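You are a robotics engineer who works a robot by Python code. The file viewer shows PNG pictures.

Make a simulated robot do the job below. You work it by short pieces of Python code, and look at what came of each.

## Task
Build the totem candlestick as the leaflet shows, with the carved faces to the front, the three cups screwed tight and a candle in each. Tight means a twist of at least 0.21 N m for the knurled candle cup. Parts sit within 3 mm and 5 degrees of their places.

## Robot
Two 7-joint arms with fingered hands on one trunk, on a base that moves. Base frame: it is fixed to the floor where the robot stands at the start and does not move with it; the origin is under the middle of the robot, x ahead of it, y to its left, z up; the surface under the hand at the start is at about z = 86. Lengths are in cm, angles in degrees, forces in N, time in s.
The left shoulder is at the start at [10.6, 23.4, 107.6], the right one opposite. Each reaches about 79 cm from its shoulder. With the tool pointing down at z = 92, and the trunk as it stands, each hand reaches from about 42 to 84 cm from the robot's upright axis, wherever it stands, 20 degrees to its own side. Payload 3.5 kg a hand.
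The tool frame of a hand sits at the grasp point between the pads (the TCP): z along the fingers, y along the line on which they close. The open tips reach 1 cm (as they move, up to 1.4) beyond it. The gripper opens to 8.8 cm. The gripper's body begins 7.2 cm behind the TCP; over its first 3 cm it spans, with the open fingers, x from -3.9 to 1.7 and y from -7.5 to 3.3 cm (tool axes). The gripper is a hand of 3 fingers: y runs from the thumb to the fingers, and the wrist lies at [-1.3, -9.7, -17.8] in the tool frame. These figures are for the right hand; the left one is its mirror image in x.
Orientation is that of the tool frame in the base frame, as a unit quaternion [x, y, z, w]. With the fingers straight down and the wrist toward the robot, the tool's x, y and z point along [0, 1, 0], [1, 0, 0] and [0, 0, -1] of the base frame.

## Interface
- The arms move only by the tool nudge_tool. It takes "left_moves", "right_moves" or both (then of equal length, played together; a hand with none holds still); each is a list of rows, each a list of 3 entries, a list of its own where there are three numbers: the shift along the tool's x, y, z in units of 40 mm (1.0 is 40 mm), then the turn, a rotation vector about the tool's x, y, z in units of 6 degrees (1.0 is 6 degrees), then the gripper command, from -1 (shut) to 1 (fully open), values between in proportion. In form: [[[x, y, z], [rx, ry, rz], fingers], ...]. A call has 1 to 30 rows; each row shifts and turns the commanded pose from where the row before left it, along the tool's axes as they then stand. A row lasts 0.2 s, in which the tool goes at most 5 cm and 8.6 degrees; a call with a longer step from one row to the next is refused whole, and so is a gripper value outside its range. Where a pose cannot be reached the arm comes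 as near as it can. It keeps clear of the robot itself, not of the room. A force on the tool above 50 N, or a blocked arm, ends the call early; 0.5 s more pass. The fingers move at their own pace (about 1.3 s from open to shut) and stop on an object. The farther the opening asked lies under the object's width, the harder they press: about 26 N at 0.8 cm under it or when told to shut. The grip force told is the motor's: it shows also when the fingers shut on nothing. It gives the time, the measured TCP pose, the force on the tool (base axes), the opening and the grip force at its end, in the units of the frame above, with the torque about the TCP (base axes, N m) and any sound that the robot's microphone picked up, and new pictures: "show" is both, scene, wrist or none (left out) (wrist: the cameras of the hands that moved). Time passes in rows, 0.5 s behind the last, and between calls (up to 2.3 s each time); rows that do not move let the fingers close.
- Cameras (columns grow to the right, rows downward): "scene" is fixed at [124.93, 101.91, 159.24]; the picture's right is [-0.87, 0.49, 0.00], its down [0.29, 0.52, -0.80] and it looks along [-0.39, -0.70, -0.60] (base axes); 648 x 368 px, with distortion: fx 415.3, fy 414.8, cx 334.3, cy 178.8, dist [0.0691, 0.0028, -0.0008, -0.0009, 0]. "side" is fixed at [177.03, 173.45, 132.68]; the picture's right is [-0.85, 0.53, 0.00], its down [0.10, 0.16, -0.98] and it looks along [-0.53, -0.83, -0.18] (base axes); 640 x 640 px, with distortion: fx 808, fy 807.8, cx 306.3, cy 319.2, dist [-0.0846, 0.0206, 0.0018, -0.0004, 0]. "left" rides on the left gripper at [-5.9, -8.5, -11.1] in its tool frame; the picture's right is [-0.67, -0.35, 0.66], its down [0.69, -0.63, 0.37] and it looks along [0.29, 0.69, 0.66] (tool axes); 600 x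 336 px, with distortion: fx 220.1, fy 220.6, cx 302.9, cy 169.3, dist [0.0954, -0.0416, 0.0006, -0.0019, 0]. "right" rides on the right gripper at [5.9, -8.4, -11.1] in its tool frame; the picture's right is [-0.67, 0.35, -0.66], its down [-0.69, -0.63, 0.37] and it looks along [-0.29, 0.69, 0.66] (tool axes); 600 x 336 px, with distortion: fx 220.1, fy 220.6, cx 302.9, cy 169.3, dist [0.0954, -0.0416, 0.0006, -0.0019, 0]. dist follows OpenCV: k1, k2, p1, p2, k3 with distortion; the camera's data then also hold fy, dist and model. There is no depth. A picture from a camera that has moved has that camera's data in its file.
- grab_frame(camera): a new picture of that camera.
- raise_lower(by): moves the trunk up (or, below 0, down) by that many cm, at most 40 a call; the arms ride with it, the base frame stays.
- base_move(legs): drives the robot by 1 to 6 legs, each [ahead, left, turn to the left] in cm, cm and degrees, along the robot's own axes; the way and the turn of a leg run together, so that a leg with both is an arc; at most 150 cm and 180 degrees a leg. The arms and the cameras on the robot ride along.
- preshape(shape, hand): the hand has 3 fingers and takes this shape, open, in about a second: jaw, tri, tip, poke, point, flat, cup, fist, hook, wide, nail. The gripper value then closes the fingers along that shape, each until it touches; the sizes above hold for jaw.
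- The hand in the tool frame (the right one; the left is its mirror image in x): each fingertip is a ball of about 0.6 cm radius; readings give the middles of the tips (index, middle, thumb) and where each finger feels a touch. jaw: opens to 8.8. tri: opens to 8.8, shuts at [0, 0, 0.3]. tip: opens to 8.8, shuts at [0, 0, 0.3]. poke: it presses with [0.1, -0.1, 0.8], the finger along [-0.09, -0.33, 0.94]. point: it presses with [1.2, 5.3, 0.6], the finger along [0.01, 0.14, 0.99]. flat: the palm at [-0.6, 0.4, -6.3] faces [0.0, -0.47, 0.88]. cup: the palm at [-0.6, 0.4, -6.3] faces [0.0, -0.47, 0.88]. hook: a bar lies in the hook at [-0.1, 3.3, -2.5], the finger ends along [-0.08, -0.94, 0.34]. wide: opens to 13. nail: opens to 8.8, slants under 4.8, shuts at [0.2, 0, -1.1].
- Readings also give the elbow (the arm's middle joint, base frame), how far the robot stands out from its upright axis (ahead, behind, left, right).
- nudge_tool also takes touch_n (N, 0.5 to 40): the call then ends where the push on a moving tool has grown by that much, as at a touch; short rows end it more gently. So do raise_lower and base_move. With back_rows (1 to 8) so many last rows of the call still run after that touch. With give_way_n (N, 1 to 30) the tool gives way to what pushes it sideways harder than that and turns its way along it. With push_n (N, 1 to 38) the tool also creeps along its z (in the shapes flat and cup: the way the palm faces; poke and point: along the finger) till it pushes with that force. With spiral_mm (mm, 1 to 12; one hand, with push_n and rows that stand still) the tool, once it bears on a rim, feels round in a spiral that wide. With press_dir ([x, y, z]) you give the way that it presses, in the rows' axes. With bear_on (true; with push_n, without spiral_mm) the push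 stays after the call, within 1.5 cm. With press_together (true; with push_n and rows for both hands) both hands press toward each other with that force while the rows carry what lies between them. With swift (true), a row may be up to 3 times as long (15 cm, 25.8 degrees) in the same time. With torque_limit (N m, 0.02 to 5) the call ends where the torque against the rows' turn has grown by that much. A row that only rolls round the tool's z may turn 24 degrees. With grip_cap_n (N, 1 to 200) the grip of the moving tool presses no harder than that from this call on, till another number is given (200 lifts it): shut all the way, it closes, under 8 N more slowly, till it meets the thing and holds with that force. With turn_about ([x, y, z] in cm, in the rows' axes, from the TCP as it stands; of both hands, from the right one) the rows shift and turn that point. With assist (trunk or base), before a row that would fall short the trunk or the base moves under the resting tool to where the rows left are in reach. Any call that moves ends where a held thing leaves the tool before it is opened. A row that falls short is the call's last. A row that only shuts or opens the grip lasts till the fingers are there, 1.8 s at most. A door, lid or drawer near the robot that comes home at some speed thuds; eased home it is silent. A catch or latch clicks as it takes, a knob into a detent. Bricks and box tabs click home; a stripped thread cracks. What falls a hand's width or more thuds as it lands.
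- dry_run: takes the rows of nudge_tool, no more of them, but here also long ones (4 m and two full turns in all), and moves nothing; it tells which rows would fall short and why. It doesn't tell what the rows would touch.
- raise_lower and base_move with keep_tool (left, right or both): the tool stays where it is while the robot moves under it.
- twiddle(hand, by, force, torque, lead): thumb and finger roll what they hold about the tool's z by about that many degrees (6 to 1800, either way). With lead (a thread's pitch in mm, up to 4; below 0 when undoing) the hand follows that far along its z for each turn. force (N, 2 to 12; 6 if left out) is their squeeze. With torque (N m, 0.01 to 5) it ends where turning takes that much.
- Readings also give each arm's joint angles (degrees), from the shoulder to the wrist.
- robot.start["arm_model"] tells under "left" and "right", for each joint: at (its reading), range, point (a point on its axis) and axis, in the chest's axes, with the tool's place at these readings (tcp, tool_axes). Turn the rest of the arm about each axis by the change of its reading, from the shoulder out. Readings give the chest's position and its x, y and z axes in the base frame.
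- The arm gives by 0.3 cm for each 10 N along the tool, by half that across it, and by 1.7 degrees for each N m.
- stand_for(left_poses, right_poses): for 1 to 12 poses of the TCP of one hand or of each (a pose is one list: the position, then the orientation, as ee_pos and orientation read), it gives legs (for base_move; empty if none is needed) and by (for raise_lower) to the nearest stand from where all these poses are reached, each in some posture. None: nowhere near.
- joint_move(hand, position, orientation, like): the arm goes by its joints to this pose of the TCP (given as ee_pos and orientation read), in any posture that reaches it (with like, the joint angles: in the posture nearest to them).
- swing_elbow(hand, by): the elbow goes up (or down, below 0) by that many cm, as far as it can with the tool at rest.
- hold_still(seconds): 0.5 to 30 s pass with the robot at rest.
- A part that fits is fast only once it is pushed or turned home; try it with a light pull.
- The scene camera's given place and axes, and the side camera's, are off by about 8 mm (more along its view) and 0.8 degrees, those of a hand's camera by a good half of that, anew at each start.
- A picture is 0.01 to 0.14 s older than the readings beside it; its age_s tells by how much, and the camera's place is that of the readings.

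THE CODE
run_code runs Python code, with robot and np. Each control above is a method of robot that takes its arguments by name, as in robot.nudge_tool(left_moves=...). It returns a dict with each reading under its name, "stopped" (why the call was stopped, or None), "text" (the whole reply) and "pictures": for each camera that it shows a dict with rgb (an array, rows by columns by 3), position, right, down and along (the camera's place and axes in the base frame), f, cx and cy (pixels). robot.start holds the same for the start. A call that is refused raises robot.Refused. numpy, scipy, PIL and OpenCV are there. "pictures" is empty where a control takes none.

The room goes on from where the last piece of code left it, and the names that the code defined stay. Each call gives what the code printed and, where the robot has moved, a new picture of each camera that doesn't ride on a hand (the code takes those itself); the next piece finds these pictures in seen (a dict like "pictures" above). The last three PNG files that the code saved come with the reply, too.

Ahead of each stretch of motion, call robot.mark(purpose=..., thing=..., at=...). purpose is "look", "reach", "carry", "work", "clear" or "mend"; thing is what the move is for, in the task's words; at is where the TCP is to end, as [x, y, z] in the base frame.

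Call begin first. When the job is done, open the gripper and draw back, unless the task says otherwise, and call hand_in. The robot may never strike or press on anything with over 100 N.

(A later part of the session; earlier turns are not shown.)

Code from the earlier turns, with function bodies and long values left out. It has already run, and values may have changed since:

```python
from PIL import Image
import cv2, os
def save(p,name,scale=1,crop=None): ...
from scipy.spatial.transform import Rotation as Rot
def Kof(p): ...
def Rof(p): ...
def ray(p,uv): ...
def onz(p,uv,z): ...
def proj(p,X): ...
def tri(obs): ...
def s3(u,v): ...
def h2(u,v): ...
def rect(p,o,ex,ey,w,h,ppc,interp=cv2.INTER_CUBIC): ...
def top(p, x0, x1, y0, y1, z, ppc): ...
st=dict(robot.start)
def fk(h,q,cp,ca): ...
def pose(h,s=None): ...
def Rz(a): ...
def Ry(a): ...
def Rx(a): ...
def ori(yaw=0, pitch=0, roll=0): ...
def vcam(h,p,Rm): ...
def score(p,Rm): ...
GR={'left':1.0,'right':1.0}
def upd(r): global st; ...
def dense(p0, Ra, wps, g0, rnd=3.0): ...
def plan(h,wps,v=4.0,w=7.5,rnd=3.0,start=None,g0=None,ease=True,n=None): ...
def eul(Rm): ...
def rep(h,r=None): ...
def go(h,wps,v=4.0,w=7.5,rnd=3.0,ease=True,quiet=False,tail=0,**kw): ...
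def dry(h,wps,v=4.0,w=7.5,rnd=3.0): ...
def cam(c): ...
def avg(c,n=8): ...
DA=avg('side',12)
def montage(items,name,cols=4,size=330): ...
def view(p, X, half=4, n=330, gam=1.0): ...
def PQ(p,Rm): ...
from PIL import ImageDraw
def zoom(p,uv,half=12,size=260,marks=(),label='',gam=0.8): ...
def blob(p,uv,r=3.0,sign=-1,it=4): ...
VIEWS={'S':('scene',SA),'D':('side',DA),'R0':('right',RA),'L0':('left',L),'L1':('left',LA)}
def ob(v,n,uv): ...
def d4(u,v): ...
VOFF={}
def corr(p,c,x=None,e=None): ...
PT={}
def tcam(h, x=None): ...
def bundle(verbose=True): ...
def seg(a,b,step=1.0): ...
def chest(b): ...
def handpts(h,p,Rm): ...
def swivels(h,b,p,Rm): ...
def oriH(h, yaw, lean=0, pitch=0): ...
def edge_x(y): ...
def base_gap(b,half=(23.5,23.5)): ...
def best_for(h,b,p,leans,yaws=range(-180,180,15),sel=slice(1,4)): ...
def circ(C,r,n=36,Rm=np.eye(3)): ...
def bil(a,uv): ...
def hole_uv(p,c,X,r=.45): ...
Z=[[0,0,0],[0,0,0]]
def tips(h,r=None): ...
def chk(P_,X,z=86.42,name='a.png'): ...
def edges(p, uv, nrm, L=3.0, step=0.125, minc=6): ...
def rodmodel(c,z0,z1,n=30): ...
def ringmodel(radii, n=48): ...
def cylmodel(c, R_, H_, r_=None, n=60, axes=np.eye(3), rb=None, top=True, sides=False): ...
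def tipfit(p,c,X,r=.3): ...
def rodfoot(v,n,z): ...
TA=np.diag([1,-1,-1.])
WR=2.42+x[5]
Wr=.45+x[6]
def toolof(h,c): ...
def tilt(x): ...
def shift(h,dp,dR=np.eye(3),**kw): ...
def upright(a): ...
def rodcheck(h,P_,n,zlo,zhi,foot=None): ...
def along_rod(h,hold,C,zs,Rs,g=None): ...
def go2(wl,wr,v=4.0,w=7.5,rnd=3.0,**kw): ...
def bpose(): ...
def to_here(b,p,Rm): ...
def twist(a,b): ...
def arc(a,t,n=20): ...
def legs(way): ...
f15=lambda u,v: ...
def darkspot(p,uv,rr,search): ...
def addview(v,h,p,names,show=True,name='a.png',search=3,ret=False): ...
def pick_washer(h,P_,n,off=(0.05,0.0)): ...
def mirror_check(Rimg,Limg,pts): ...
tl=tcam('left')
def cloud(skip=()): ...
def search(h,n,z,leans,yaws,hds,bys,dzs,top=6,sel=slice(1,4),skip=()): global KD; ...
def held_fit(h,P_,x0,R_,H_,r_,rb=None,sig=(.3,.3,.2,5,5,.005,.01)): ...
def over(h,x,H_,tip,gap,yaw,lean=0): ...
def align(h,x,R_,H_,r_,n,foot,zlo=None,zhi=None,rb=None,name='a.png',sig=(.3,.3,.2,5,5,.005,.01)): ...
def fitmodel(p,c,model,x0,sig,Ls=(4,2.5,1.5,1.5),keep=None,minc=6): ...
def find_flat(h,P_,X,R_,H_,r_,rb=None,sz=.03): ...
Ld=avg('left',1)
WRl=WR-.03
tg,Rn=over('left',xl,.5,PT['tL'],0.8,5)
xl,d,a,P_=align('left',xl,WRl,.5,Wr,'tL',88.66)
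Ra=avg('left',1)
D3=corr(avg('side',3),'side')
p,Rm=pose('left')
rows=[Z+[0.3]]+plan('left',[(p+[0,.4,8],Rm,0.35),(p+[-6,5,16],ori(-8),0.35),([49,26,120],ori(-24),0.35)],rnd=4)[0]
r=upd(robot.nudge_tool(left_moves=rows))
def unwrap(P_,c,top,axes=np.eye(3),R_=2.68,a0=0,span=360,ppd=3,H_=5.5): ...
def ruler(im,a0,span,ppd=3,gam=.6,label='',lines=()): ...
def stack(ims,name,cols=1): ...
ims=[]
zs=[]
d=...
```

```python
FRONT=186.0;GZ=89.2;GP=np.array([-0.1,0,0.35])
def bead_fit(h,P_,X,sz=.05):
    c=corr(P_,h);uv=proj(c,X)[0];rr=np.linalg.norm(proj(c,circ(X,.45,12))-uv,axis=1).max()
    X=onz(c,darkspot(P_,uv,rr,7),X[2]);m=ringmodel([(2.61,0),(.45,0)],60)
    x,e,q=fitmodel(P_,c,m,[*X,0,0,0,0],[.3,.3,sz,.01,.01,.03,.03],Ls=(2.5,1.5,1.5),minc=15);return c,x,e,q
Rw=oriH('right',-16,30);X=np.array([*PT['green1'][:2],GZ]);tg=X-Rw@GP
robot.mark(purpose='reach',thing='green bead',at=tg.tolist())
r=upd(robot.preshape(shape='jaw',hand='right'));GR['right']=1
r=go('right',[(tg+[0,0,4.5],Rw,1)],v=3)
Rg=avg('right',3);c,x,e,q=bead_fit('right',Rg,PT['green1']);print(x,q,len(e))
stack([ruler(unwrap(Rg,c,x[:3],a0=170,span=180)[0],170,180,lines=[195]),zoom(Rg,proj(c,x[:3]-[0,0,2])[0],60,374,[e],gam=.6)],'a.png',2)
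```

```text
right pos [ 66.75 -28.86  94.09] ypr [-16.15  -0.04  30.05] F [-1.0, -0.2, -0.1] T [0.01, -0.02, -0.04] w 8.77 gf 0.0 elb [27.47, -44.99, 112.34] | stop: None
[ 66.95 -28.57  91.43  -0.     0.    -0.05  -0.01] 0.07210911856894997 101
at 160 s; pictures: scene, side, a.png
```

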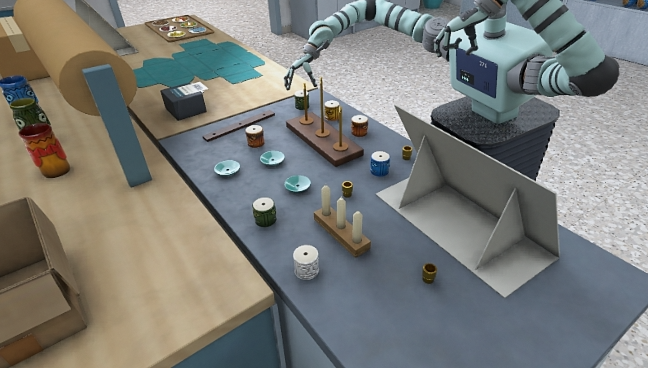

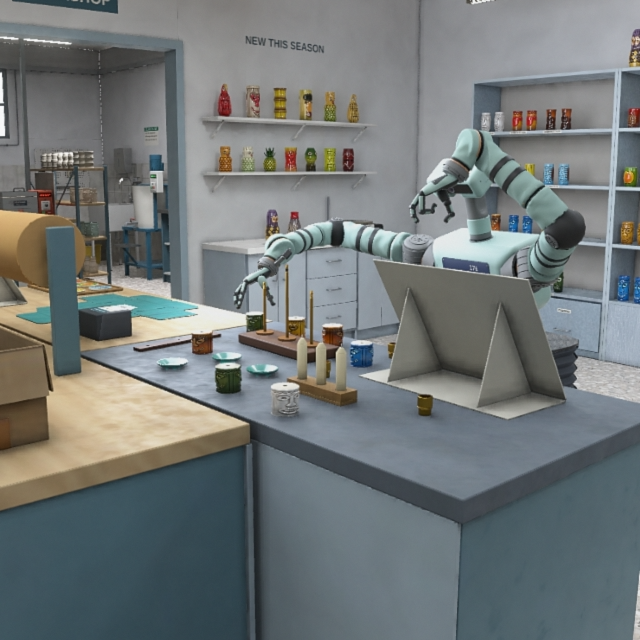

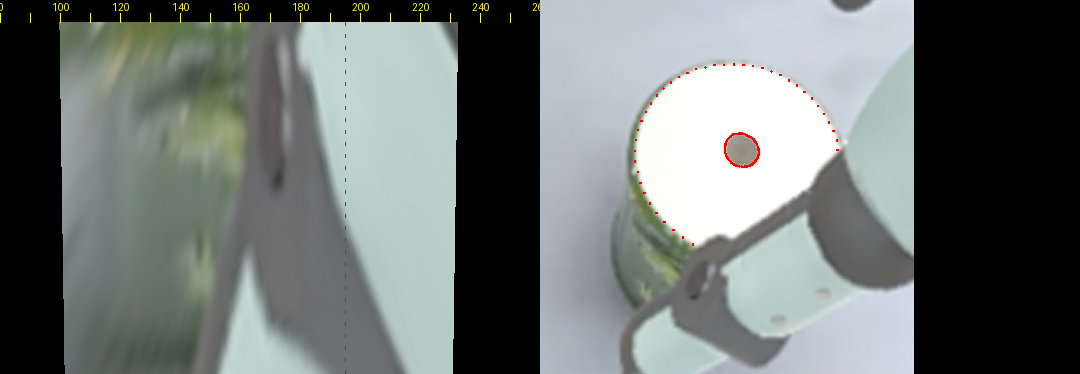

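```python
BR=2.57
def bead_in_hand(h,P_,x0,sig=(.3,.3,.3,4,4,.01,.02),ax0=None):
    t_=tcam(h);base=ringmodel([(BR,0),(.44,0)],60)
    def m(x):
        P,T=base(np.r_[0,0,0,x[3:]]);return P@ax0.T+x[:3],T@ax0.T
    x,e,q=fitmodel(P_,t_,m,[*x0[:5],0,0],sig,Ls=(4,2.5,1.5,1.5),minc=25,keep=lambda P,uv:bil(P_['rgb'],uv+(proj(t_,x0[:3])[0]-uv)*np.where(np.arange(len(P))<60,.12,-.8)[:,None]).min(1)>150)
    return x,ax0@Rot.from_rotvec(np.radians([x[3],x[4],0])).as_matrix(),e,q
pt,Rt=toolof('right',c);p,Rm=pose('right')
dp=np.array([x[0],x[1],GZ])-(pt+Rt@GP)
r=go('right',[(p+dp+[0,0,2.5],Rm),(p+dp,Rm)],v=1.5,rnd=1)
Pa=avg('right',3);ca,xa,e,q=bead_fit('right',Pa,x[:3]);print(xa,q)
r=upd(robot.nudge_tool(right_moves=[Z+[-1]],grip_cap_n=15));GR['right']=-1;rep('right',r);tips('right',r)
Pb=avg('right',3);cb,xb,e,q=bead_fit('right',Pb,xa[:3]);print(xb,q)
stack([ruler(unwrap(Pa,ca,xa[:3],a0=160,span=150)[0],160,150),ruler(unwrap(Pb,cb,xb[:3],a0=160,span=150)[0],160,150),zoom(Pb,proj(cb,xb[:3]-[0,0,2])[0],70,374,[e],gam=.6)],'a.png',3)
```

```text
right pos [ 66.93 -28.76  89.51] ypr [-16.07  -0.02  30.03] F [0.0, 0.2, 0.2] T [-0.02, -0.04, 0.02] w 8.77 gf 0.1 elb [27.85, -44.98, 110.88] | stop: None
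[ 66.93 -28.66  91.4   -0.     0.    -0.04   0.  ] 0.07346581940966228
right pos [ 66.91 -28.76  89.53] ypr [-16.15  -0.04  30.05] F [-0.2, -0.3, -0.2] T [-0.01, 0.0, 0.02] w 4.92 gf 14.3 elb [27.85, -44.98, 110.88] | stop: None
tips tool [[0.47, 3.24, 0.4], [-0.86, 3.13, 0.33], [0.01, -3.03, 0.27]] base [[70.19, -29.08, 89.42], [69.75, -30.19, 88.81], [64.04, -27.78, 89.3]]
touch tool [[0.5, 2.79, 0.37], [-0.83, 2.69, 0.4], [-0.03, -2.64, 0.22]] base [[69.76, -28.94, 89.46], [69.35, -30.01, 88.77], [64.4, -27.94, 89.33]]
[ 66.95 -28.66  91.38  -0.     0.    -0.03   0.  ] 0.06837509834609654
at 163 s; pictures: scene, side, a.png
```

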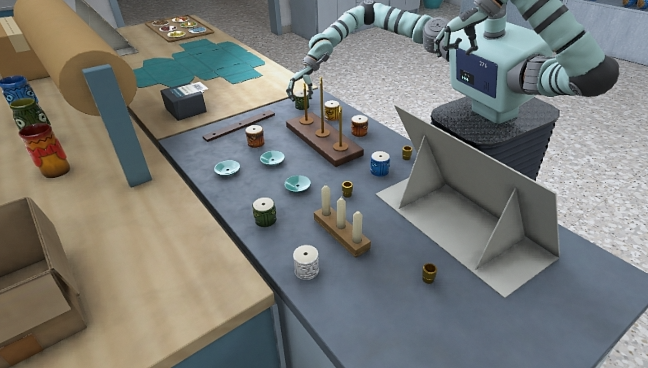

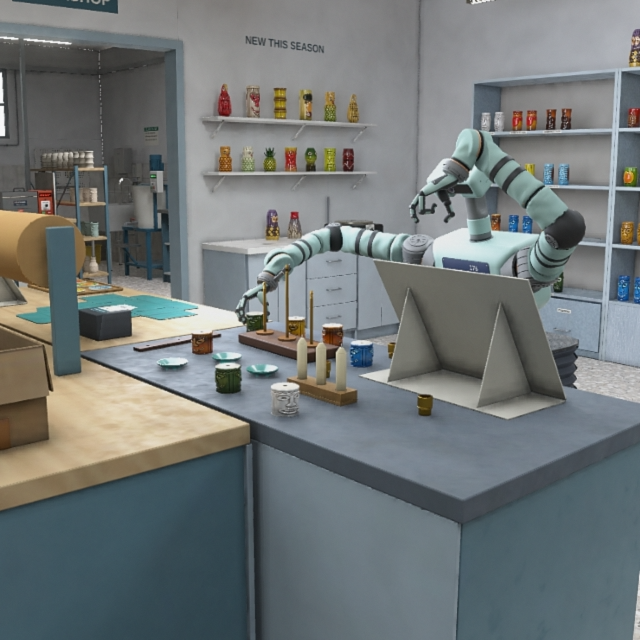

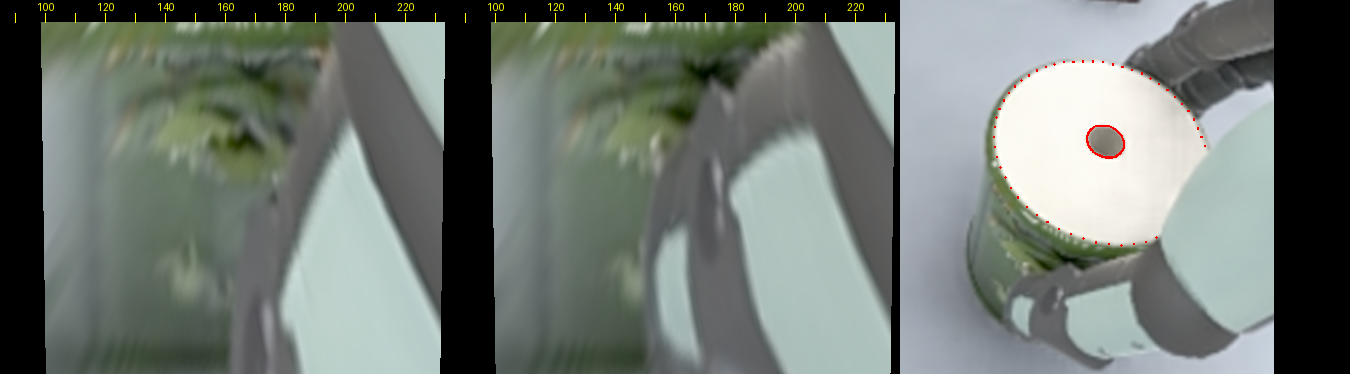

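```python
BR=2.55;BH=5.5
HM={}
mk=np.zeros((336,600),np.uint8)
cv2.fillPoly(mk,[np.array([(1200,320),(1060,360),(900,270),(770,240),(690,280),(605,330),(600,380),(650,440),(560,490),(490,570),(495,620),(600,610),(720,560),(840,500),(1000,672),(1200,672)])//2],255)
HM['right']=cv2.dilate(mk,np.ones((7,7),np.uint8));HM['left']=np.roll(HM['right'][:,::-1],5,axis=1)
STACK={'L':89.16,'M':89.16,'R':89.16}
def locate(h,P_,occl=None,rings=(),sig=(.1,.1,.08,.12,.12,.12),rods='LMR'):
    c=corr(P_,h);pt,Rt=toolof(h,c);mk=HM[h].copy()
    if occl is not None:
        hull=cv2.convexHull(np.round(proj(c,occl)).astype(np.int32));m2=np.zeros_like(mk);cv2.fillPoly(m2,[hull],255);mk|=cv2.dilate(m2,np.ones((9,9),np.uint8))
    Ps=[];Ts=[]
    for n in rods:
        tip=PT['t'+n]
        if tip[2]-STACK[n]>1.2:
            P,T=rodmodel(c,STACK[n]+.5,tip[2]-.3,int((tip[2]-STACK[n])*1.5)+3)([tip[0],tip[1],.385]);Ps.append(P);Ts.append(T)
        d=c['position'][:2]-tip[:2];th=np.arctan2(d[1],d[0])+np.pi+np.linspace(-1.1,1.1,8)
        Ps.append(np.c_[tip[0]+.31*np.cos(th),tip[1]+.31*np.sin(th),tip[2]+0*th]);Ts.append(np.c_[-np.sin(th),np.cos(th),0*th])
    for C,R_ in rings:
        P,T=ringmodel([(R_,0)],30)([*C,0,0,0]);Ps.append(P);Ts.append(T)
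    P=np.concatenate(Ps);T=np.concatenate(Ts);cc=(P-c['position'])@Rof(c).T;uv=proj(c,P)
    ok=(cc[:,2]>2)&(np.hypot(cc[:,0],cc[:,1])<1.45*cc[:,2])&(uv[:,0]>6)&(uv[:,0]<593)&(uv[:,1]>6)&(uv[:,1]<329)
    ui=np.clip(uv,0,[599,335]).astype(int);ok&=mk[ui[:,1],ui[:,0]]==0;P=P[ok];T=T[ok]
    def tf(x,X): return (np.array(X)-pt)@Rot.from_rotvec(np.radians(x[3:])).as_matrix().T+pt+x[:3]
    if len(P)<6: return c,(lambda X:np.array(X)),np.zeros((2,2)),np.zeros(6)
    x,e,q=fitmodel(P_,c,lambda x:(tf(x,P),T),np.zeros(6),sig,Ls=(3,2,1.5))
    print('locate',x,'q',round(q,2),len(e),'/',len(P))
    return c,(lambda X:tf(x,X)),e,x
def beadmodel(t_,ax0):
    top=ringmodel([(BR,0),(.44,0)],48)(np.zeros(7))
    def mk(x0):
        d=ax0.T@(t_['position']-x0[:3]);a0=np.arctan2(d[1],d[0]);sg=-1 if t_['position'][0]>0 else 1
        th=a0+sg*np.radians(np.linspace(22,62,14));U=np.c_[np.cos(th),np.sin(th),0*th]
        Pb=U*2.68+[0,0,-5.42];Tb=np.c_[-np.sin(th),np.cos(th),0*th]
        P=np.r_[top[0],Pb];T=np.r_[top[1],Tb]
        def m(x):
            A=ax0@Rot.from_rotvec(np.radians([x[3],x[4],0])).as_matrix();return P@A.T+x[:3],T@A.T
        return m
    return mk
def bead_hand(h,P_,x0,ax0):
    t_=tcam(h);m=beadmodel(t_,ax0)(x0)
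    def keep(P,uv):
        k=np.ones(len(P),bool);cen=proj(t_,x0[:3])[0];out=uv[:48]+(uv[:48]-cen)*.1;v=bil(P_['rgb'],out)
        k[:48]=~((v[:,1]>v[:,0]+8)&(v[:,2]>v[:,0]+5)&(v[:,1]>110)&(v[:,1]>v[:,2]-3)); return k
    x,e,q=fitmodel(P_,t_,m,x0[:5],[.2,.2,.2,2,2],Ls=(3,2,1.5),keep=keep,minc=8);return x,e,q
def grabbed(h,P_,c,top,face):
    pt,Rt=toolof(h,c);ax0=Rt.T;x0=np.r_[Rt.T@(np.array(top)-pt),0,0]
    xf,e,q=bead_hand(h,P_,x0,ax0);print('on table',x0[:3],'fit',xf,q,len(e))
    return dict(h=h,ax0=ax0,x0=x0,xf=xf,face=face,x=x0.copy())
def update(B,P_):
    xf,e,q=bead_hand(B['h'],P_,B['xf'],B['ax0']);B['x']=B['x0']+xf-B['xf'];print('moved in hand',xf-B['xf'],round(q,2),len(e));return e
def bframe(B):
    A=B['ax0']@Rot.from_rotvec(np.radians([B['x'][3],B['x'][4],0])).as_matrix();return B['x'][:3]-BH*A[:,2],A
def bead_over(B,tip,gap,turn):
    hb,A=bframe(B);Rn=Rz(turn)@A.T;return tip+[0,0,gap]-Rn@hb,Rn
def align_bead(B,n,rings=(),name='a.png'):
    h=B['h'];P_=avg(h,3);e2=update(B,P_);hb,A=bframe(B);pt,Rt=toolof(h,corr(P_,h));W=pt+Rt@hb;a=Rt@A[:,2]
    c,tf,e,x=locate(h,P_,np.r_[circ(W,2.8),circ(W+BH*a,2.8)],rings);tip=PT['t'+n];d=tf(tip)-W
    f=Rt@A@[np.cos(np.radians(B['face'])),np.sin(np.radians(B['face'])),0]
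    print('offset',d,'by map',tip-W,'axis',a,'face',round(np.degrees(np.arctan2(f[1],f[0]))%360,1))
    D3=corr(avg('side',6),'side');S3=corr(avg('scene',6),'scene');Wm=tip-d
    im=Image.fromarray((255*(np.clip(P_['rgb'],0,255)/255)**.7).astype(np.uint8)).resize((900,504),Image.LANCZOS);dr=ImageDraw.Draw(im)
    for u in np.r_[e,e2]*1.5+.25: dr.ellipse([u[0]-.8,u[1]-.8,u[0]+.8,u[1]+.8],fill=(255,0,0))
    im=np.array(im)[:,:630] if h=='right' else np.array(im)[:,270:]
    z1=zoom(D3,proj(D3,Wm+2*a)[0],18,380,[proj(D3,circ(Wm,2.7)),proj(D3,circ(Wm+BH*a,2.7)),proj(D3,seg(tip,tip-[0,0,3]))]);z2=zoom(S3,proj(S3,Wm+2.5*a)[0],17,380,[proj(S3,circ(Wm+BH*a,2.55)),proj(S3,Wm+BH*a),proj(S3,seg(tip-[0,0,2],tip-[0,0,6]))])
    M=np.zeros((504,630+760,3),np.uint8);M[:,:630]=im;M[:380,630:1010]=z1;M[:380,1010:]=z2;Image.fromarray(M).save(name)
    return d,a,P_
B=grabbed('right',Pb,cb,onz(cb,proj(cb,xb[:3])[0],91.45),195)
tg,Rn=bead_over(B,PT['tR'],0.8,FRONT-195);print(tg,eul(Rn))
robot.mark(purpose='carry',thing='green bead',at=(tg-[0,0,14.4]).tolist())
p,Rm=pose('right')
r=go('right',[(p+[0,0,3],Rm),([p[0]+1,p[1]+3,tg[2]+1.5],Rn),(tg+[0,0,1.5],Rn),(tg,Rn)],v=3,rnd=[1.5,6,1.5])
WR_RINGS=[(np.array([*PT['t'+n][:2],89.16]),WR) for n in 'LMR']
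d,a,P_=align_bead(B,'R',WR_RINGS)
```

```text
on table [ 1.07 -0.09 -1.57] fit [ 1.09 -0.13 -1.62  0.21 -0.01] 0.12041821240315602 99
[ 72.58 -13.3  107.2 ] [-25.22   0.08  29.91]
right pos [ 72.74 -13.35 107.27] ypr [-25.31   0.1   29.85] F [-0.3, -0.5, -1.4] T [0.0, -0.03, 0.0] w 4.66 gf 15.0 elb [37.26, -35.83, 116.73] | stop: None
moved in hand [ 0.03  0.05 -0.01  1.29 -0.35] 0.14 99
locate [-0.09 -0.11 -0.02  0.16 -0.02  0.1 ] q 0.12 115 / 141
offset [-0.29 -0.11 -0.82] by map [-0.2  -0.02 -0.8 ] axis [-0.01 -0.02  1.  ] face 186.0
at 167 s; pictures: scene, side, a.png
```

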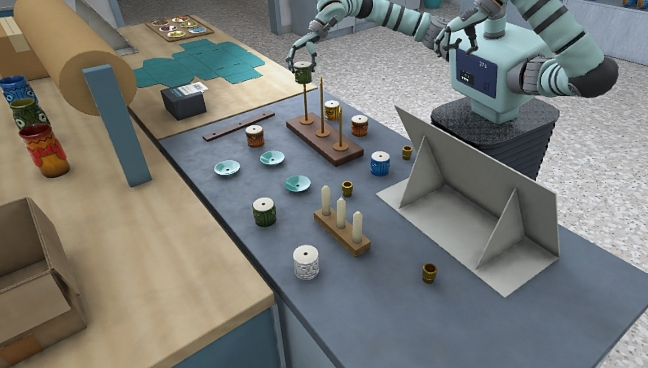

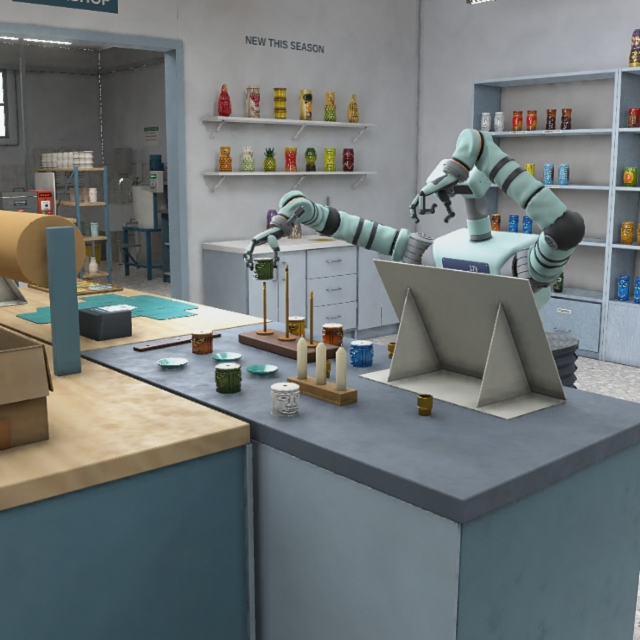

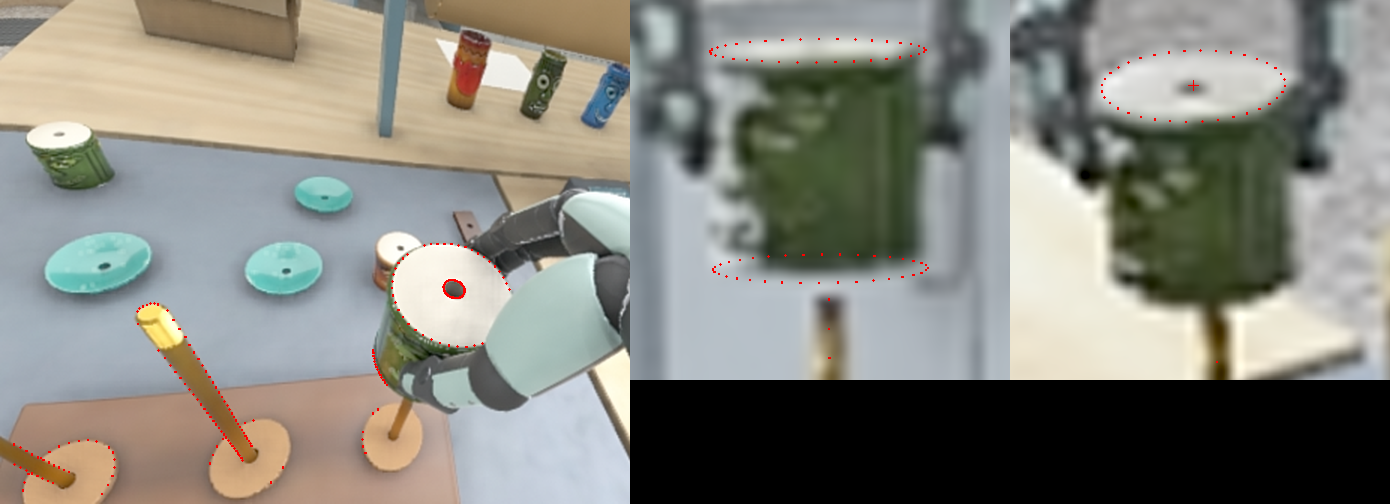

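```python
def insert(h,hb,d,a,depth=1.5,touch=3,turn=0):
    p,Rm=pose(h);dR=Rz(turn)@upright(a);Rn=dR@Rm;q=p+Rm@hb+[d[0],d[1],0]-Rn@hb
    return go(h,[(q+[0,0,min(0,d[2]+.45)],Rn),(q+[0,0,d[2]-depth],Rn)],v=0.4,rnd=0,touch_n=touch)
def seat(h,hb,z,touch=4,v=0.5,over=.4):
    p,Rm=pose(h);dz=z-(p+Rm@hb)[2]
    return go(h,[(p+[0,0,dz-over],Rm)],v=v,touch_n=touch)
hb,A=bframe(B)
r=insert('right',hb,d,a)
if not r['stopped']:
    r=seat('right',hb,89.16)
p,Rm=pose('right');print('bottom',p+Rm@hb)
P_=avg('right',2);update(B,P_);save(P_,'r.png',1.5)
```

```text
right pos [ 72.47 -13.46 104.87] ypr [-25.14   0.11  28.46] F [0.6, 0.5, -0.8] T [-0.02, 0.02, 0.01] w 4.66 gf 15.0 elb [37.2, -36.3, 116.28] | stop: None
right pos [ 72.27 -13.52  92.98] ypr [-25.14   0.11  28.46] F [0.1, 1.0, 0.2] T [-0.02, -0.02, 0.01] w 4.61 gf 14.3 elb [37.79, -37.23, 110.96] | stop: stopped in row 27 (right hand): the force on the tool changed by as much as was asked; the commanded pose now lies on the row's line, as far along as the tool got
bottom [ 72.32 -13.32  89.39]
moved in hand [ 0.    0.09  0.04  1.45 -0.56] 0.15 82
at 174 s; pictures: scene, side, r.png
```

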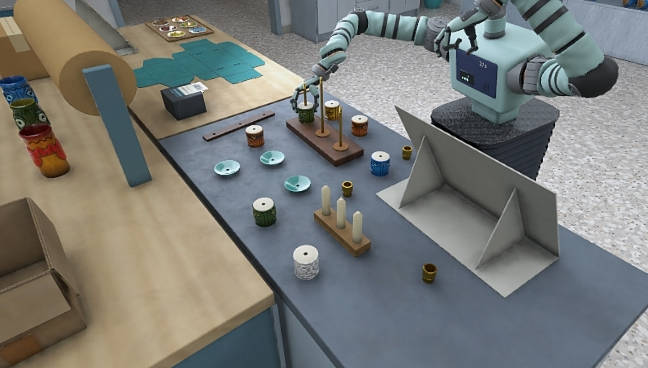

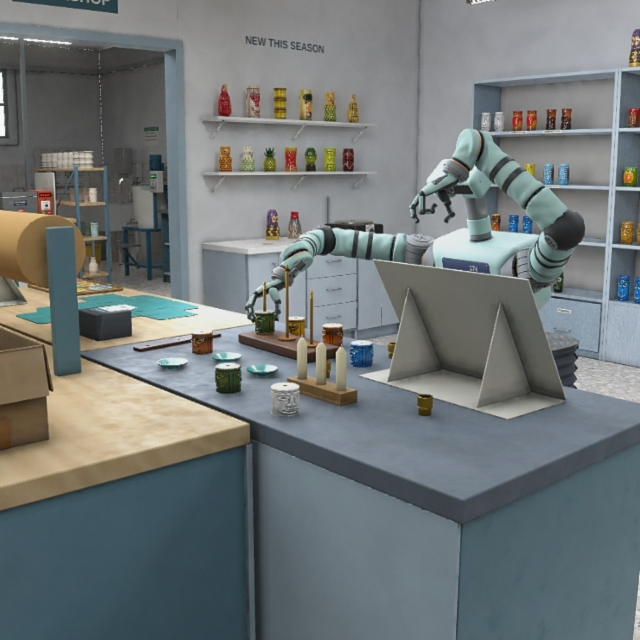

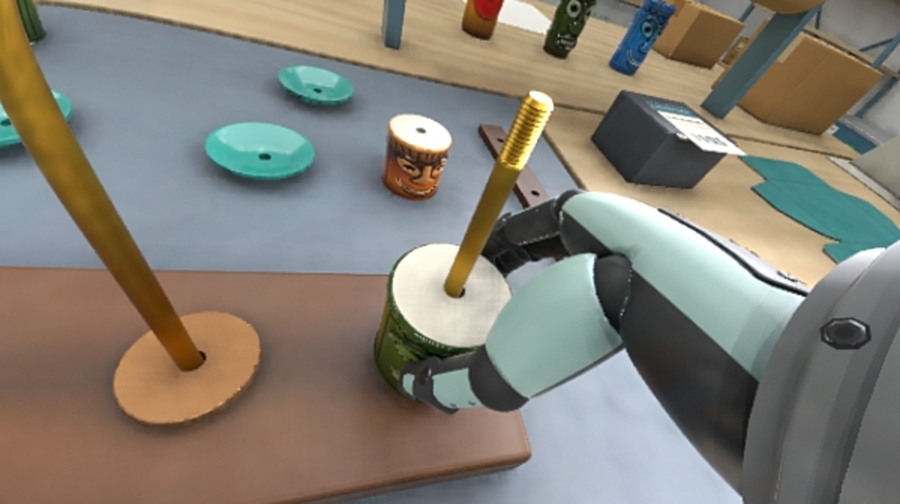

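```python
def face_view(h,P_,tops,name='a.png',rings=(),ln=(FRONT,),ppd=3):
    c,tf,e,x=locate(h,P_,None,rings);ims=[]
    for lab,top in tops.items():
        X=tf(top);d=c['position']-X;a0=np.degrees(np.arctan2(d[1],d[0]))%360
        try:
            m=ringmodel([(BR,0)],48);xx,ee,q=fitmodel(P_,c,m,[*X,0,0,0],[.07,.07,.05,.01,.01,.02],Ls=(2,1.5),minc=25)
            if len(ee)>20 and lab[-1]=='*': X=xx[:3]
        except Exception as ex: pass
        print(lab,'view az',round(a0),'el',round(np.degrees(np.arctan2(d[2]+2.7,np.hypot(*d[:2])))),'dist',round(np.linalg.norm(d)),X)
        ims.append(ruler(unwrap(P_,c,X,a0=FRONT,span=140,ppd=ppd)[0],FRONT,140,ppd=ppd,label=lab,lines=ln))
    stack(ims,name,min(3,len(ims)))
def release(h,wps,g=0.75,**kw):
    GR[h]=g;rows=[Z+[g]]+plan(h,wps,**kw)[0]
    r=upd(robot.nudge_tool(**{h+'_moves':rows}));GR[h]=rows[-1][2];rep(h,r);return r
p,Rm=pose('right')
robot.mark(purpose='clear',thing='green bead',at=[48,-20,120])
r=release('right',[(p+Rz(-25)@[0,-4.5,3.5],Rm,0.9),(p+[-4,-9,6],oriH('right',-27,20),1)],v=3)
STACK['R']=94.75
P_=avg('right',4);save(P_,'r.png',1.5)
face_view('right',P_,{'green1*':np.array([*PT['tR'][:2],94.72])},rings=WR_RINGS[:2])
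```

```text
right pos [ 68.25 -22.32  98.77] ypr [-27.19  -0.26  20.12] F [0.4, 0.1, 0.6] T [0.03, 0.02, -0.02] w 8.14 gf 0.0 elb [32.27, -40.91, 114.91] | stop: None
locate [-0.06  0.08 -0.04  0.08  0.01  0.01] q 0.1 49 / 53
green1* view az 198 el 59 dist 20 [ 72.43 -13.12  94.71]
at 178 s; pictures: scene, side, r.png, a.png
```

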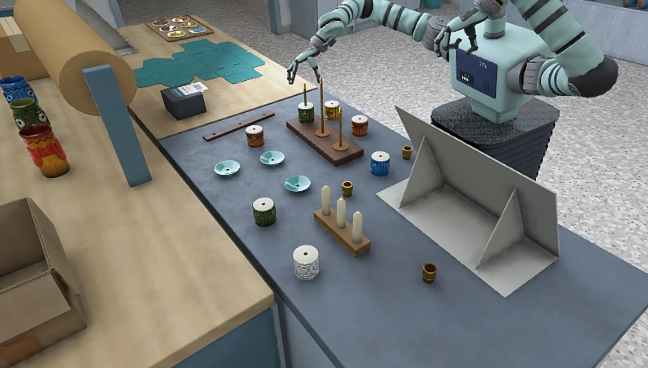

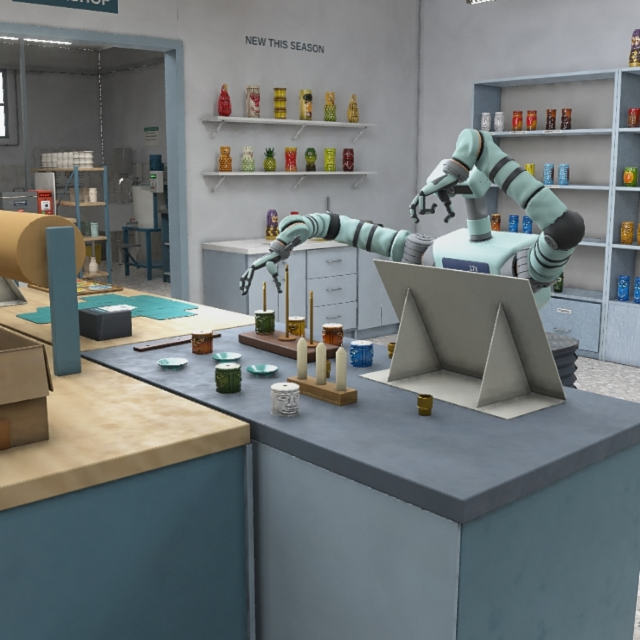

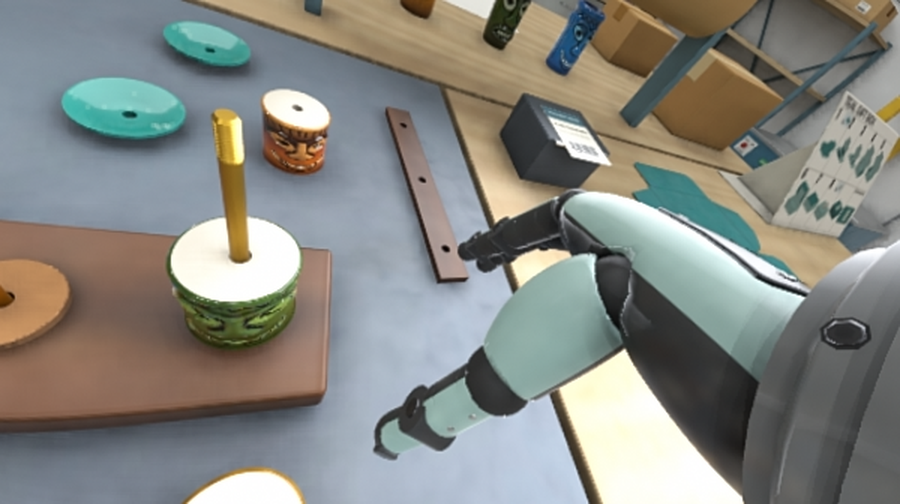

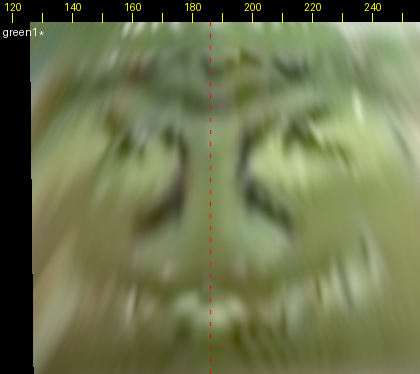

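```python
robot.mark(purpose='reach',thing='candle cup',at=[78,59,88.6])
p,Rm=pose('right')
r=go('right',[([51,-17,121],oriH('right',-28,20),1)])
r=upd(robot.preshape(shape='tip',hand='left'));GR['left']=1
r=upd(robot.base_move(legs=legs([(-3,84,0),(33,122,-82),(72,118.5,-82)])));print(r['stopped'],st['robot x, y, heading'])
Lc=avg('left',3);save(Lc,'l.png',1.5)
X=np.array([*PT['cup3'][:2],88.6]);Rl=ori(-105)
dry('left',[(X+[2,3,16],Rl),(X,Rl)])
c=corr(VIEWS['RE'][1],'right',e=VOFF['RE'])
stack([ruler(unwrap(DA,corr(DA,'side'),PT['white'],a0=80,span=160)[0],80,160,gam=1.5),ruler(unwrap(VIEWS['RE'][1],c,PT['white'],a0=80,span=160)[0],80,160,gam=1.5)],'a.png',2)
```

```text
right pos [ 51.08 -16.88 120.85] ypr [-27.84   0.46  20.16] F [0.5, -0.2, 0.1] T [-0.01, 0.01, 0.0] w 8.14 gf 0.1 elb [26.84, -40.95, 123.29] | stop: None
[-4.93 79.26 -1.1 ] gap 14.0
[  2.44  57.04 -82.  ] gap 15.5
[ 8.89 38.13  0.  ] gap 5.4
None [73.03, 118.12, -82.2]
13 every row is in reach
left fingertips at the last pose, as now bent (base frame): [[76.6, 54.1, 88.4], [78.7, 59.0, 92.6], [79.2, 63.7, 88.5]]
at 193 s; pictures: scene, side, l.png, a.png
```

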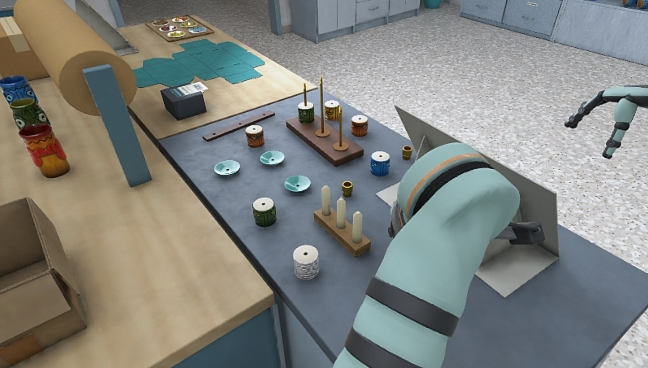

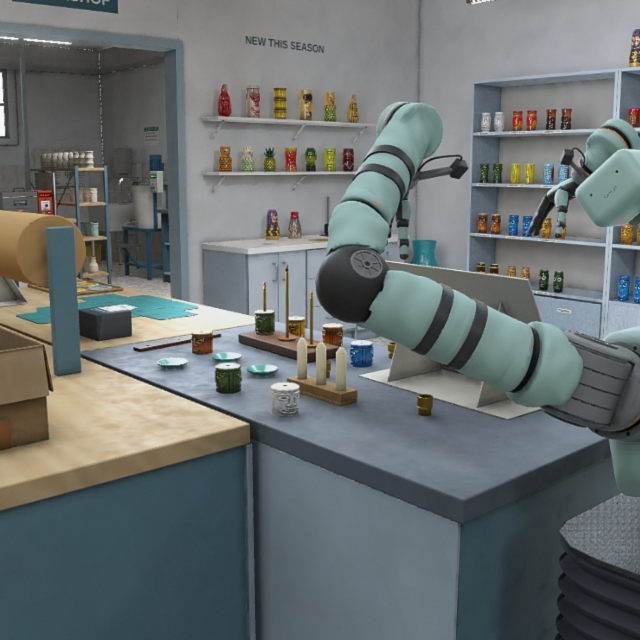

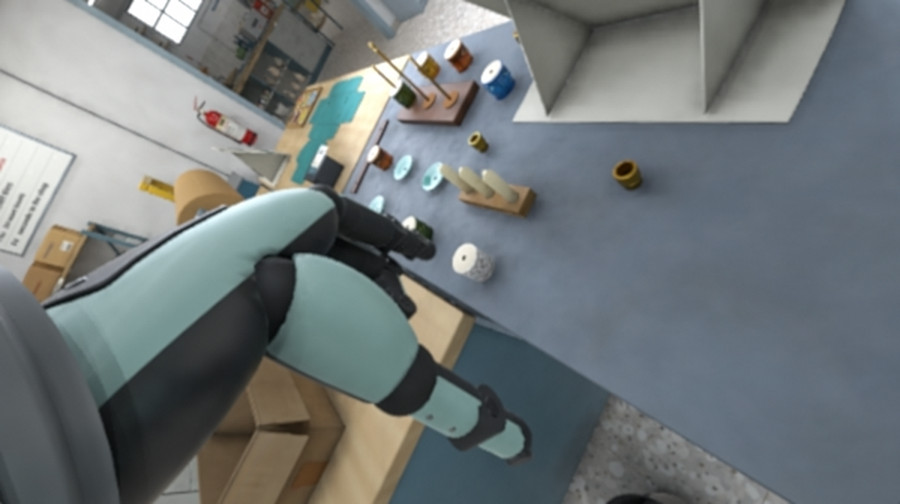

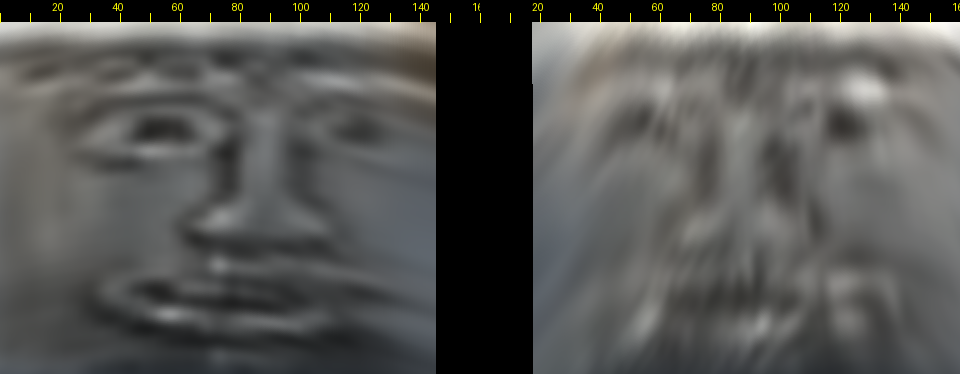

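```python
r=go('left',[(X+[4,3,15],Rl,0.3),(X+[0,0,4],Rl,0.2)],rnd=7)
Lb=avg('left',4);c=corr(Lb,'left');tips('left')
m=ringmodel([(1.3,0),(1.0,0)],40);x,e,q=fitmodel(Lb,c,m,[*PT['cup3'][:2],89.7,0,0,0,0],[.4,.4,.05,.01,.01,.2,.2]);print(x,q,len(e))
L3=VIEWS['L3'][1];c3=corr(L3,'left',e=VOFF['L3']);Dc=corr(DA,'side')
def prof(C): return [circ([C[0],C[1],z],r_,40) for z,r_ in [(C[2],1.3),(87.4,1.4),(86,1.15)]]
montage([zoom(Lb,proj(c,x[:3]-[0,0,1.5])[0],40,450,[proj(c,a) for a in prof(x[:3])],gam=.55),zoom(L3,proj(c3,x[:3]-[0,0,1.8])[0],45,450,[proj(c3,a) for a in prof(x[:3])],gam=.55),zoom(DA,proj(Dc,x[:3]-[0,0,1.8])[0],16,450,[proj(Dc,a) for a in prof(x[:3])],gam=.55)],'a.png',3,450)
```

```text
left pos [77.91 58.77 92.59] ypr [-105.29   -0.16    0.33] F [-0.4, 0.1, 0.2] T [0.02, -0.01, 0.03] w 5.24 gf 0.1 elb [106.17, 81.71, 104.35] | stop: None
tips tool [[-0.02, 3.22, 0.3], [0.7, -0.17, -3.99], [0.03, -3.34, 0.24]] base [[77.04, 55.67, 92.28], [78.61, 58.74, 96.58], [78.82, 61.98, 92.36]]
[77.95 58.88 89.7  -0.   -0.    0.09  0.05] 0.06300892434675572 80
at 198 s; pictures: scene, side, a.png
```

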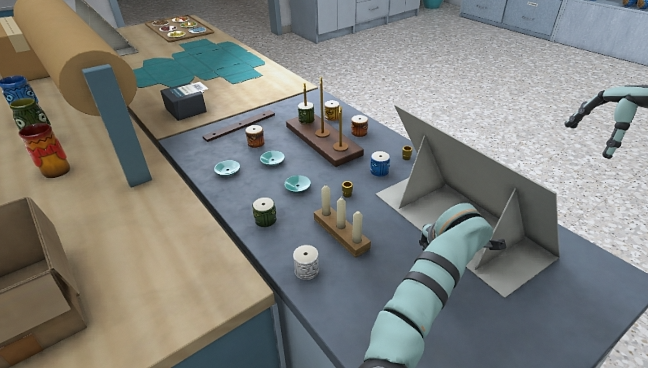

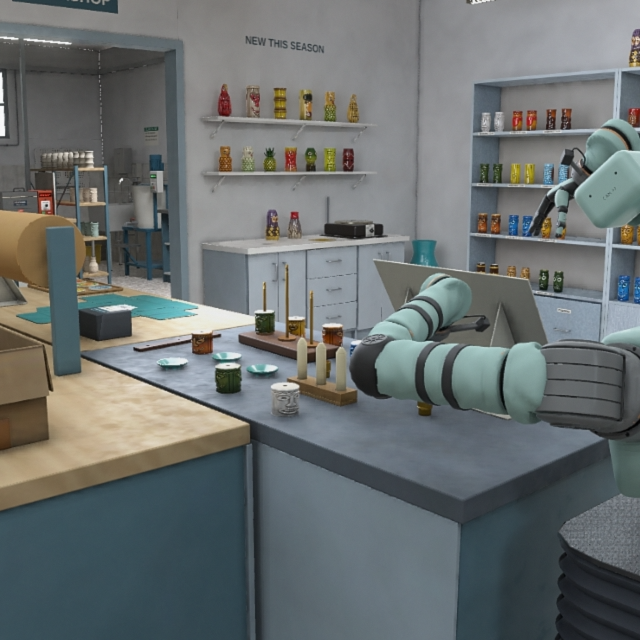

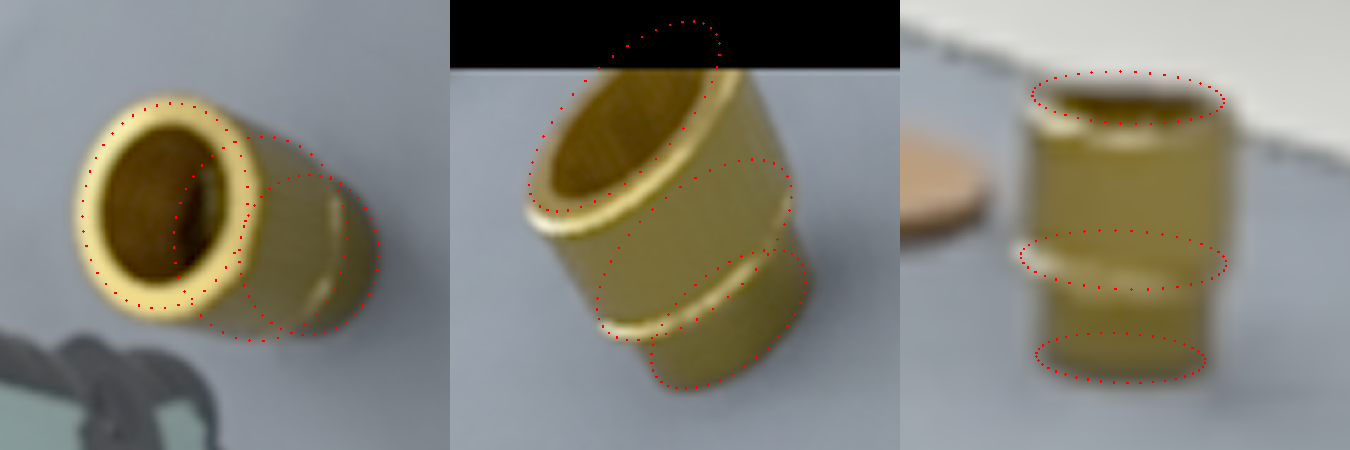

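```python
CH=3.68
def cupmodel(c,ax0,x0):
    top=ringmodel([(1.39,0),(1.05,0)],40)(np.zeros(7))
    d=ax0.T@(c['position']-x0[:3]);a0=np.arctan2(d[1],d[0]);th=a0+np.radians(np.linspace(-55,55,14))
    P=np.r_[top[0],np.c_[1.15*np.cos(th),1.15*np.sin(th),-CH+0*th]];T=np.r_[top[1],np.c_[-np.sin(th),np.cos(th),0*th]]
    D=np.hypot(d[0],d[1]);al=np.arccos(1.39/D);zs=np.linspace(-.5,-2.0,6)
    for s in (1,-1):
        P=np.r_[P,np.c_[1.39*np.cos(a0+s*al)+0*zs,1.39*np.sin(a0+s*al)+0*zs,zs]];T=np.r_[T,np.tile([0,0,1.],(6,1))]
    def m(x):
        A=ax0@Rot.from_rotvec(np.radians([x[3],x[4],0])).as_matrix();return P@A.T+x[:3],T@A.T
    return m
def cup_table(h,P_,X):
    c=corr(P_,h);x,e,q=fitmodel(P_,c,cupmodel(c,np.eye(3),np.array(X)),[*X,0,0],[.4,.4,.04,.01,.01]);return c,x,e,q
def cup_hand(h,P_,x0):
    t_=tcam(h);return fitmodel(P_,t_,cupmodel(t_,TA,np.array(x0)),x0[:5],[.25,.25,.2,4,4],Ls=(3,2,1.5))
def pick_cup(h,P_,X,gz=88.55):
    c,x,e,q=cup_table(h,P_,X);pt,Rt=toolof(h,c);p,Rm=pose(h);print('cup',x[:3],q,len(e))
    assert np.linalg.norm(x[:2]-X[:2])<.7
    Rw=ori(eul(Rm)[0]);dp=np.array([x[0],x[1],gz])-(pt+Rw@Rm.T@Rt@[0,-.03,.25])
    r=go(h,[(p+dp+[0,0,2],Rw,0.1),(p+dp,Rw,0.0)],v=1.5,rnd=1)
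    r=upd(robot.nudge_tool(**{h+'_moves':[Z+[-1]]},grip_cap_n=12));GR[h]=-1;rep(h,r);tips(h,r)
    Pb=avg(h,2);xc,e,q=cup_hand(h,Pb,[0,0,-.9,0,0]);print('in hand',xc,q,len(e));return xc,Pb,e
xc,Pb,e=pick_cup('left',Lb,np.array([*x[:2],89.66]))
robot.mark(purpose='carry',thing='candle cup',at=[70.5,6.8,105])
p,Rm=pose('left')
r=go('left',[(p+[1,1,10],Rm),([100,74,122],ori(-100))],v=3.5,rnd=8);tips('left',r)
Pc=avg('left',2);xc,e2,q=cup_hand('left',Pc,xc);print(xc,q)
tl=tcam('left');montage([zoom(Pb,proj(tl,[0,0,0])[0],50,450,[e],gam=.55),zoom(Pc,proj(tl,[0,0,0])[0],50,450,[e2],gam=.55)],'a.png',2,450)
```

```text
cup [77.94 58.89 89.72] 0.11505731387721355 102
left pos [77.94 59.08 88.87] ypr [-105.17    0.16   -0.33] F [-0.5, -0.5, 0.6] T [0.0, 0.03, -0.01] w 4.38 gf 0.0 elb [106.61, 82.41, 102.05] | stop: None
left pos [77.95 59.07 88.91] ypr [-105.17    0.27   -0.31] F [0.2, 0.0, 0.3] T [-0.04, -0.04, 0.02] w 2.33 gf 12.5 elb [106.61, 82.41, 102.05] | stop: None
tips tool [[-0.01, 1.68, 0.3], [0.63, -0.26, -4.45], [-0.01, -1.77, 0.29]] base [[77.5, 57.45, 88.62], [78.65, 59.17, 93.36], [78.4, 60.78, 88.61]]
touch tool [[-0.08, 1.44, 0.34], None, [-0.07, -1.42, 0.19]] base [[77.49, 57.7, 88.58], None, [78.25, 60.46, 88.71]]
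in hand [-0.01 -0.1  -0.8   0.6  -0.14] 0.1490063066003877 74
left pos [100.04  74.13 122.06] ypr [-99.98  -0.12   0.1 ] F [-0.3, -0.9, -0.5] T [0.03, -0.03, 0.02] w 2.33 gf 11.4 elb [120.72, 96.15, 121.24] | stop: None
tips tool [[-0.01, 1.68, 0.3], [0.75, -0.15, -4.94], [-0.13, -1.74, 0.24]] base [[99.74, 72.48, 121.76], [100.79, 74.14, 127.0], [100.21, 75.87, 121.82]]
touch tool [[-0.07, 1.39, 0.21], None, [-0.05, -1.38, 0.17]] base [[99.73, 72.77, 121.85], None, [100.23, 75.5, 121.89]]
[-0.03 -0.02 -0.72  1.52  0.59] 0.2074190331256955
at 208 s; pictures: scene, side, a.png
```

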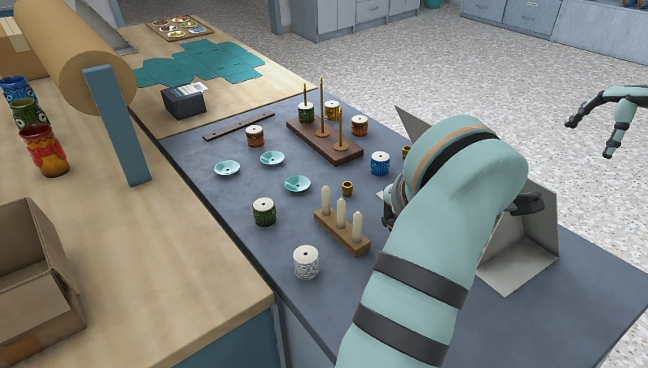

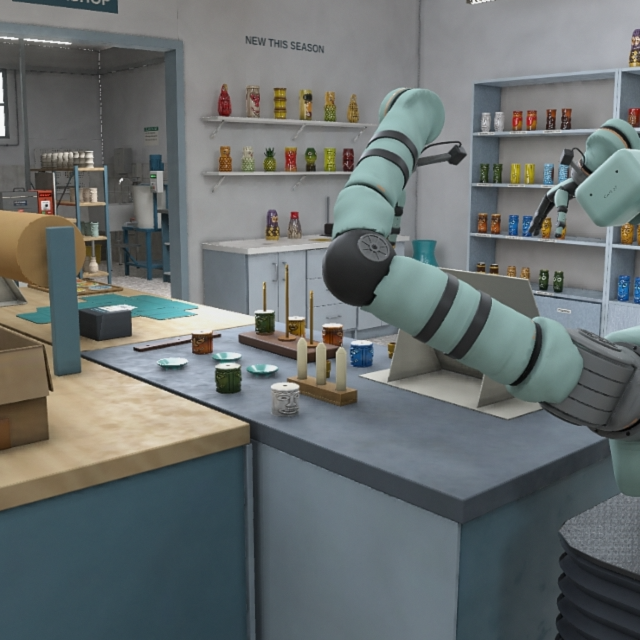

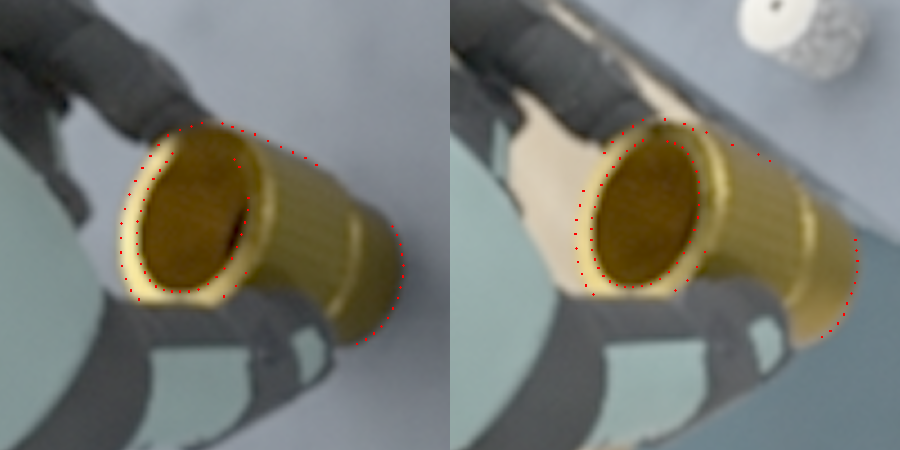

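```python
Rw=oriH('right',-112,30);X=np.array([*PT['white'][:2],GZ]);tg=X-Rw@GP
robot.mark(purpose='reach',thing='white bead',at=tg.tolist())
r=upd(robot.base_move(legs=legs([(107,122.8,-83)])));print(r['stopped'],st['robot x, y, heading'])
wp=[(tg+[-2,8,20],Rw,1),(tg+[0,0,4.5],Rw,1)]
rr=dry('right',wp+[(tg,Rw)])
assert 'every row is in reach' in rr['text']
r=go('right',wp,rnd=8)
Rg=avg('right',3);c,x,e,q=bead_fit('right',Rg,PT['white']);print(x,q,len(e));save(Rg,'r.png',1.5)
```

```text
[-0.26 34.3  -0.8 ] gap 4.8
None [108.31, 122.88, -83.2]
13 every row is in reach
right fingertips at the last pose, as now bent (base frame): [[98.6, 39.0, 89.6], [97.4, 39.3, 88.9], [101.8, 48.3, 89.5]]
right pos [99.95 43.55 94.21] ypr [-111.89   -0.29   30.17] F [-0.6, 0.0, 0.1] T [0.0, -0.01, 0.02] w 8.14 gf 0.0 elb [77.78, 80.54, 108.52] | stop: None
[100.17  43.95  91.47   0.    -0.     0.04  -0.  ] 0.09941489287690142 91
at 214 s; pictures: scene, side, r.png
```

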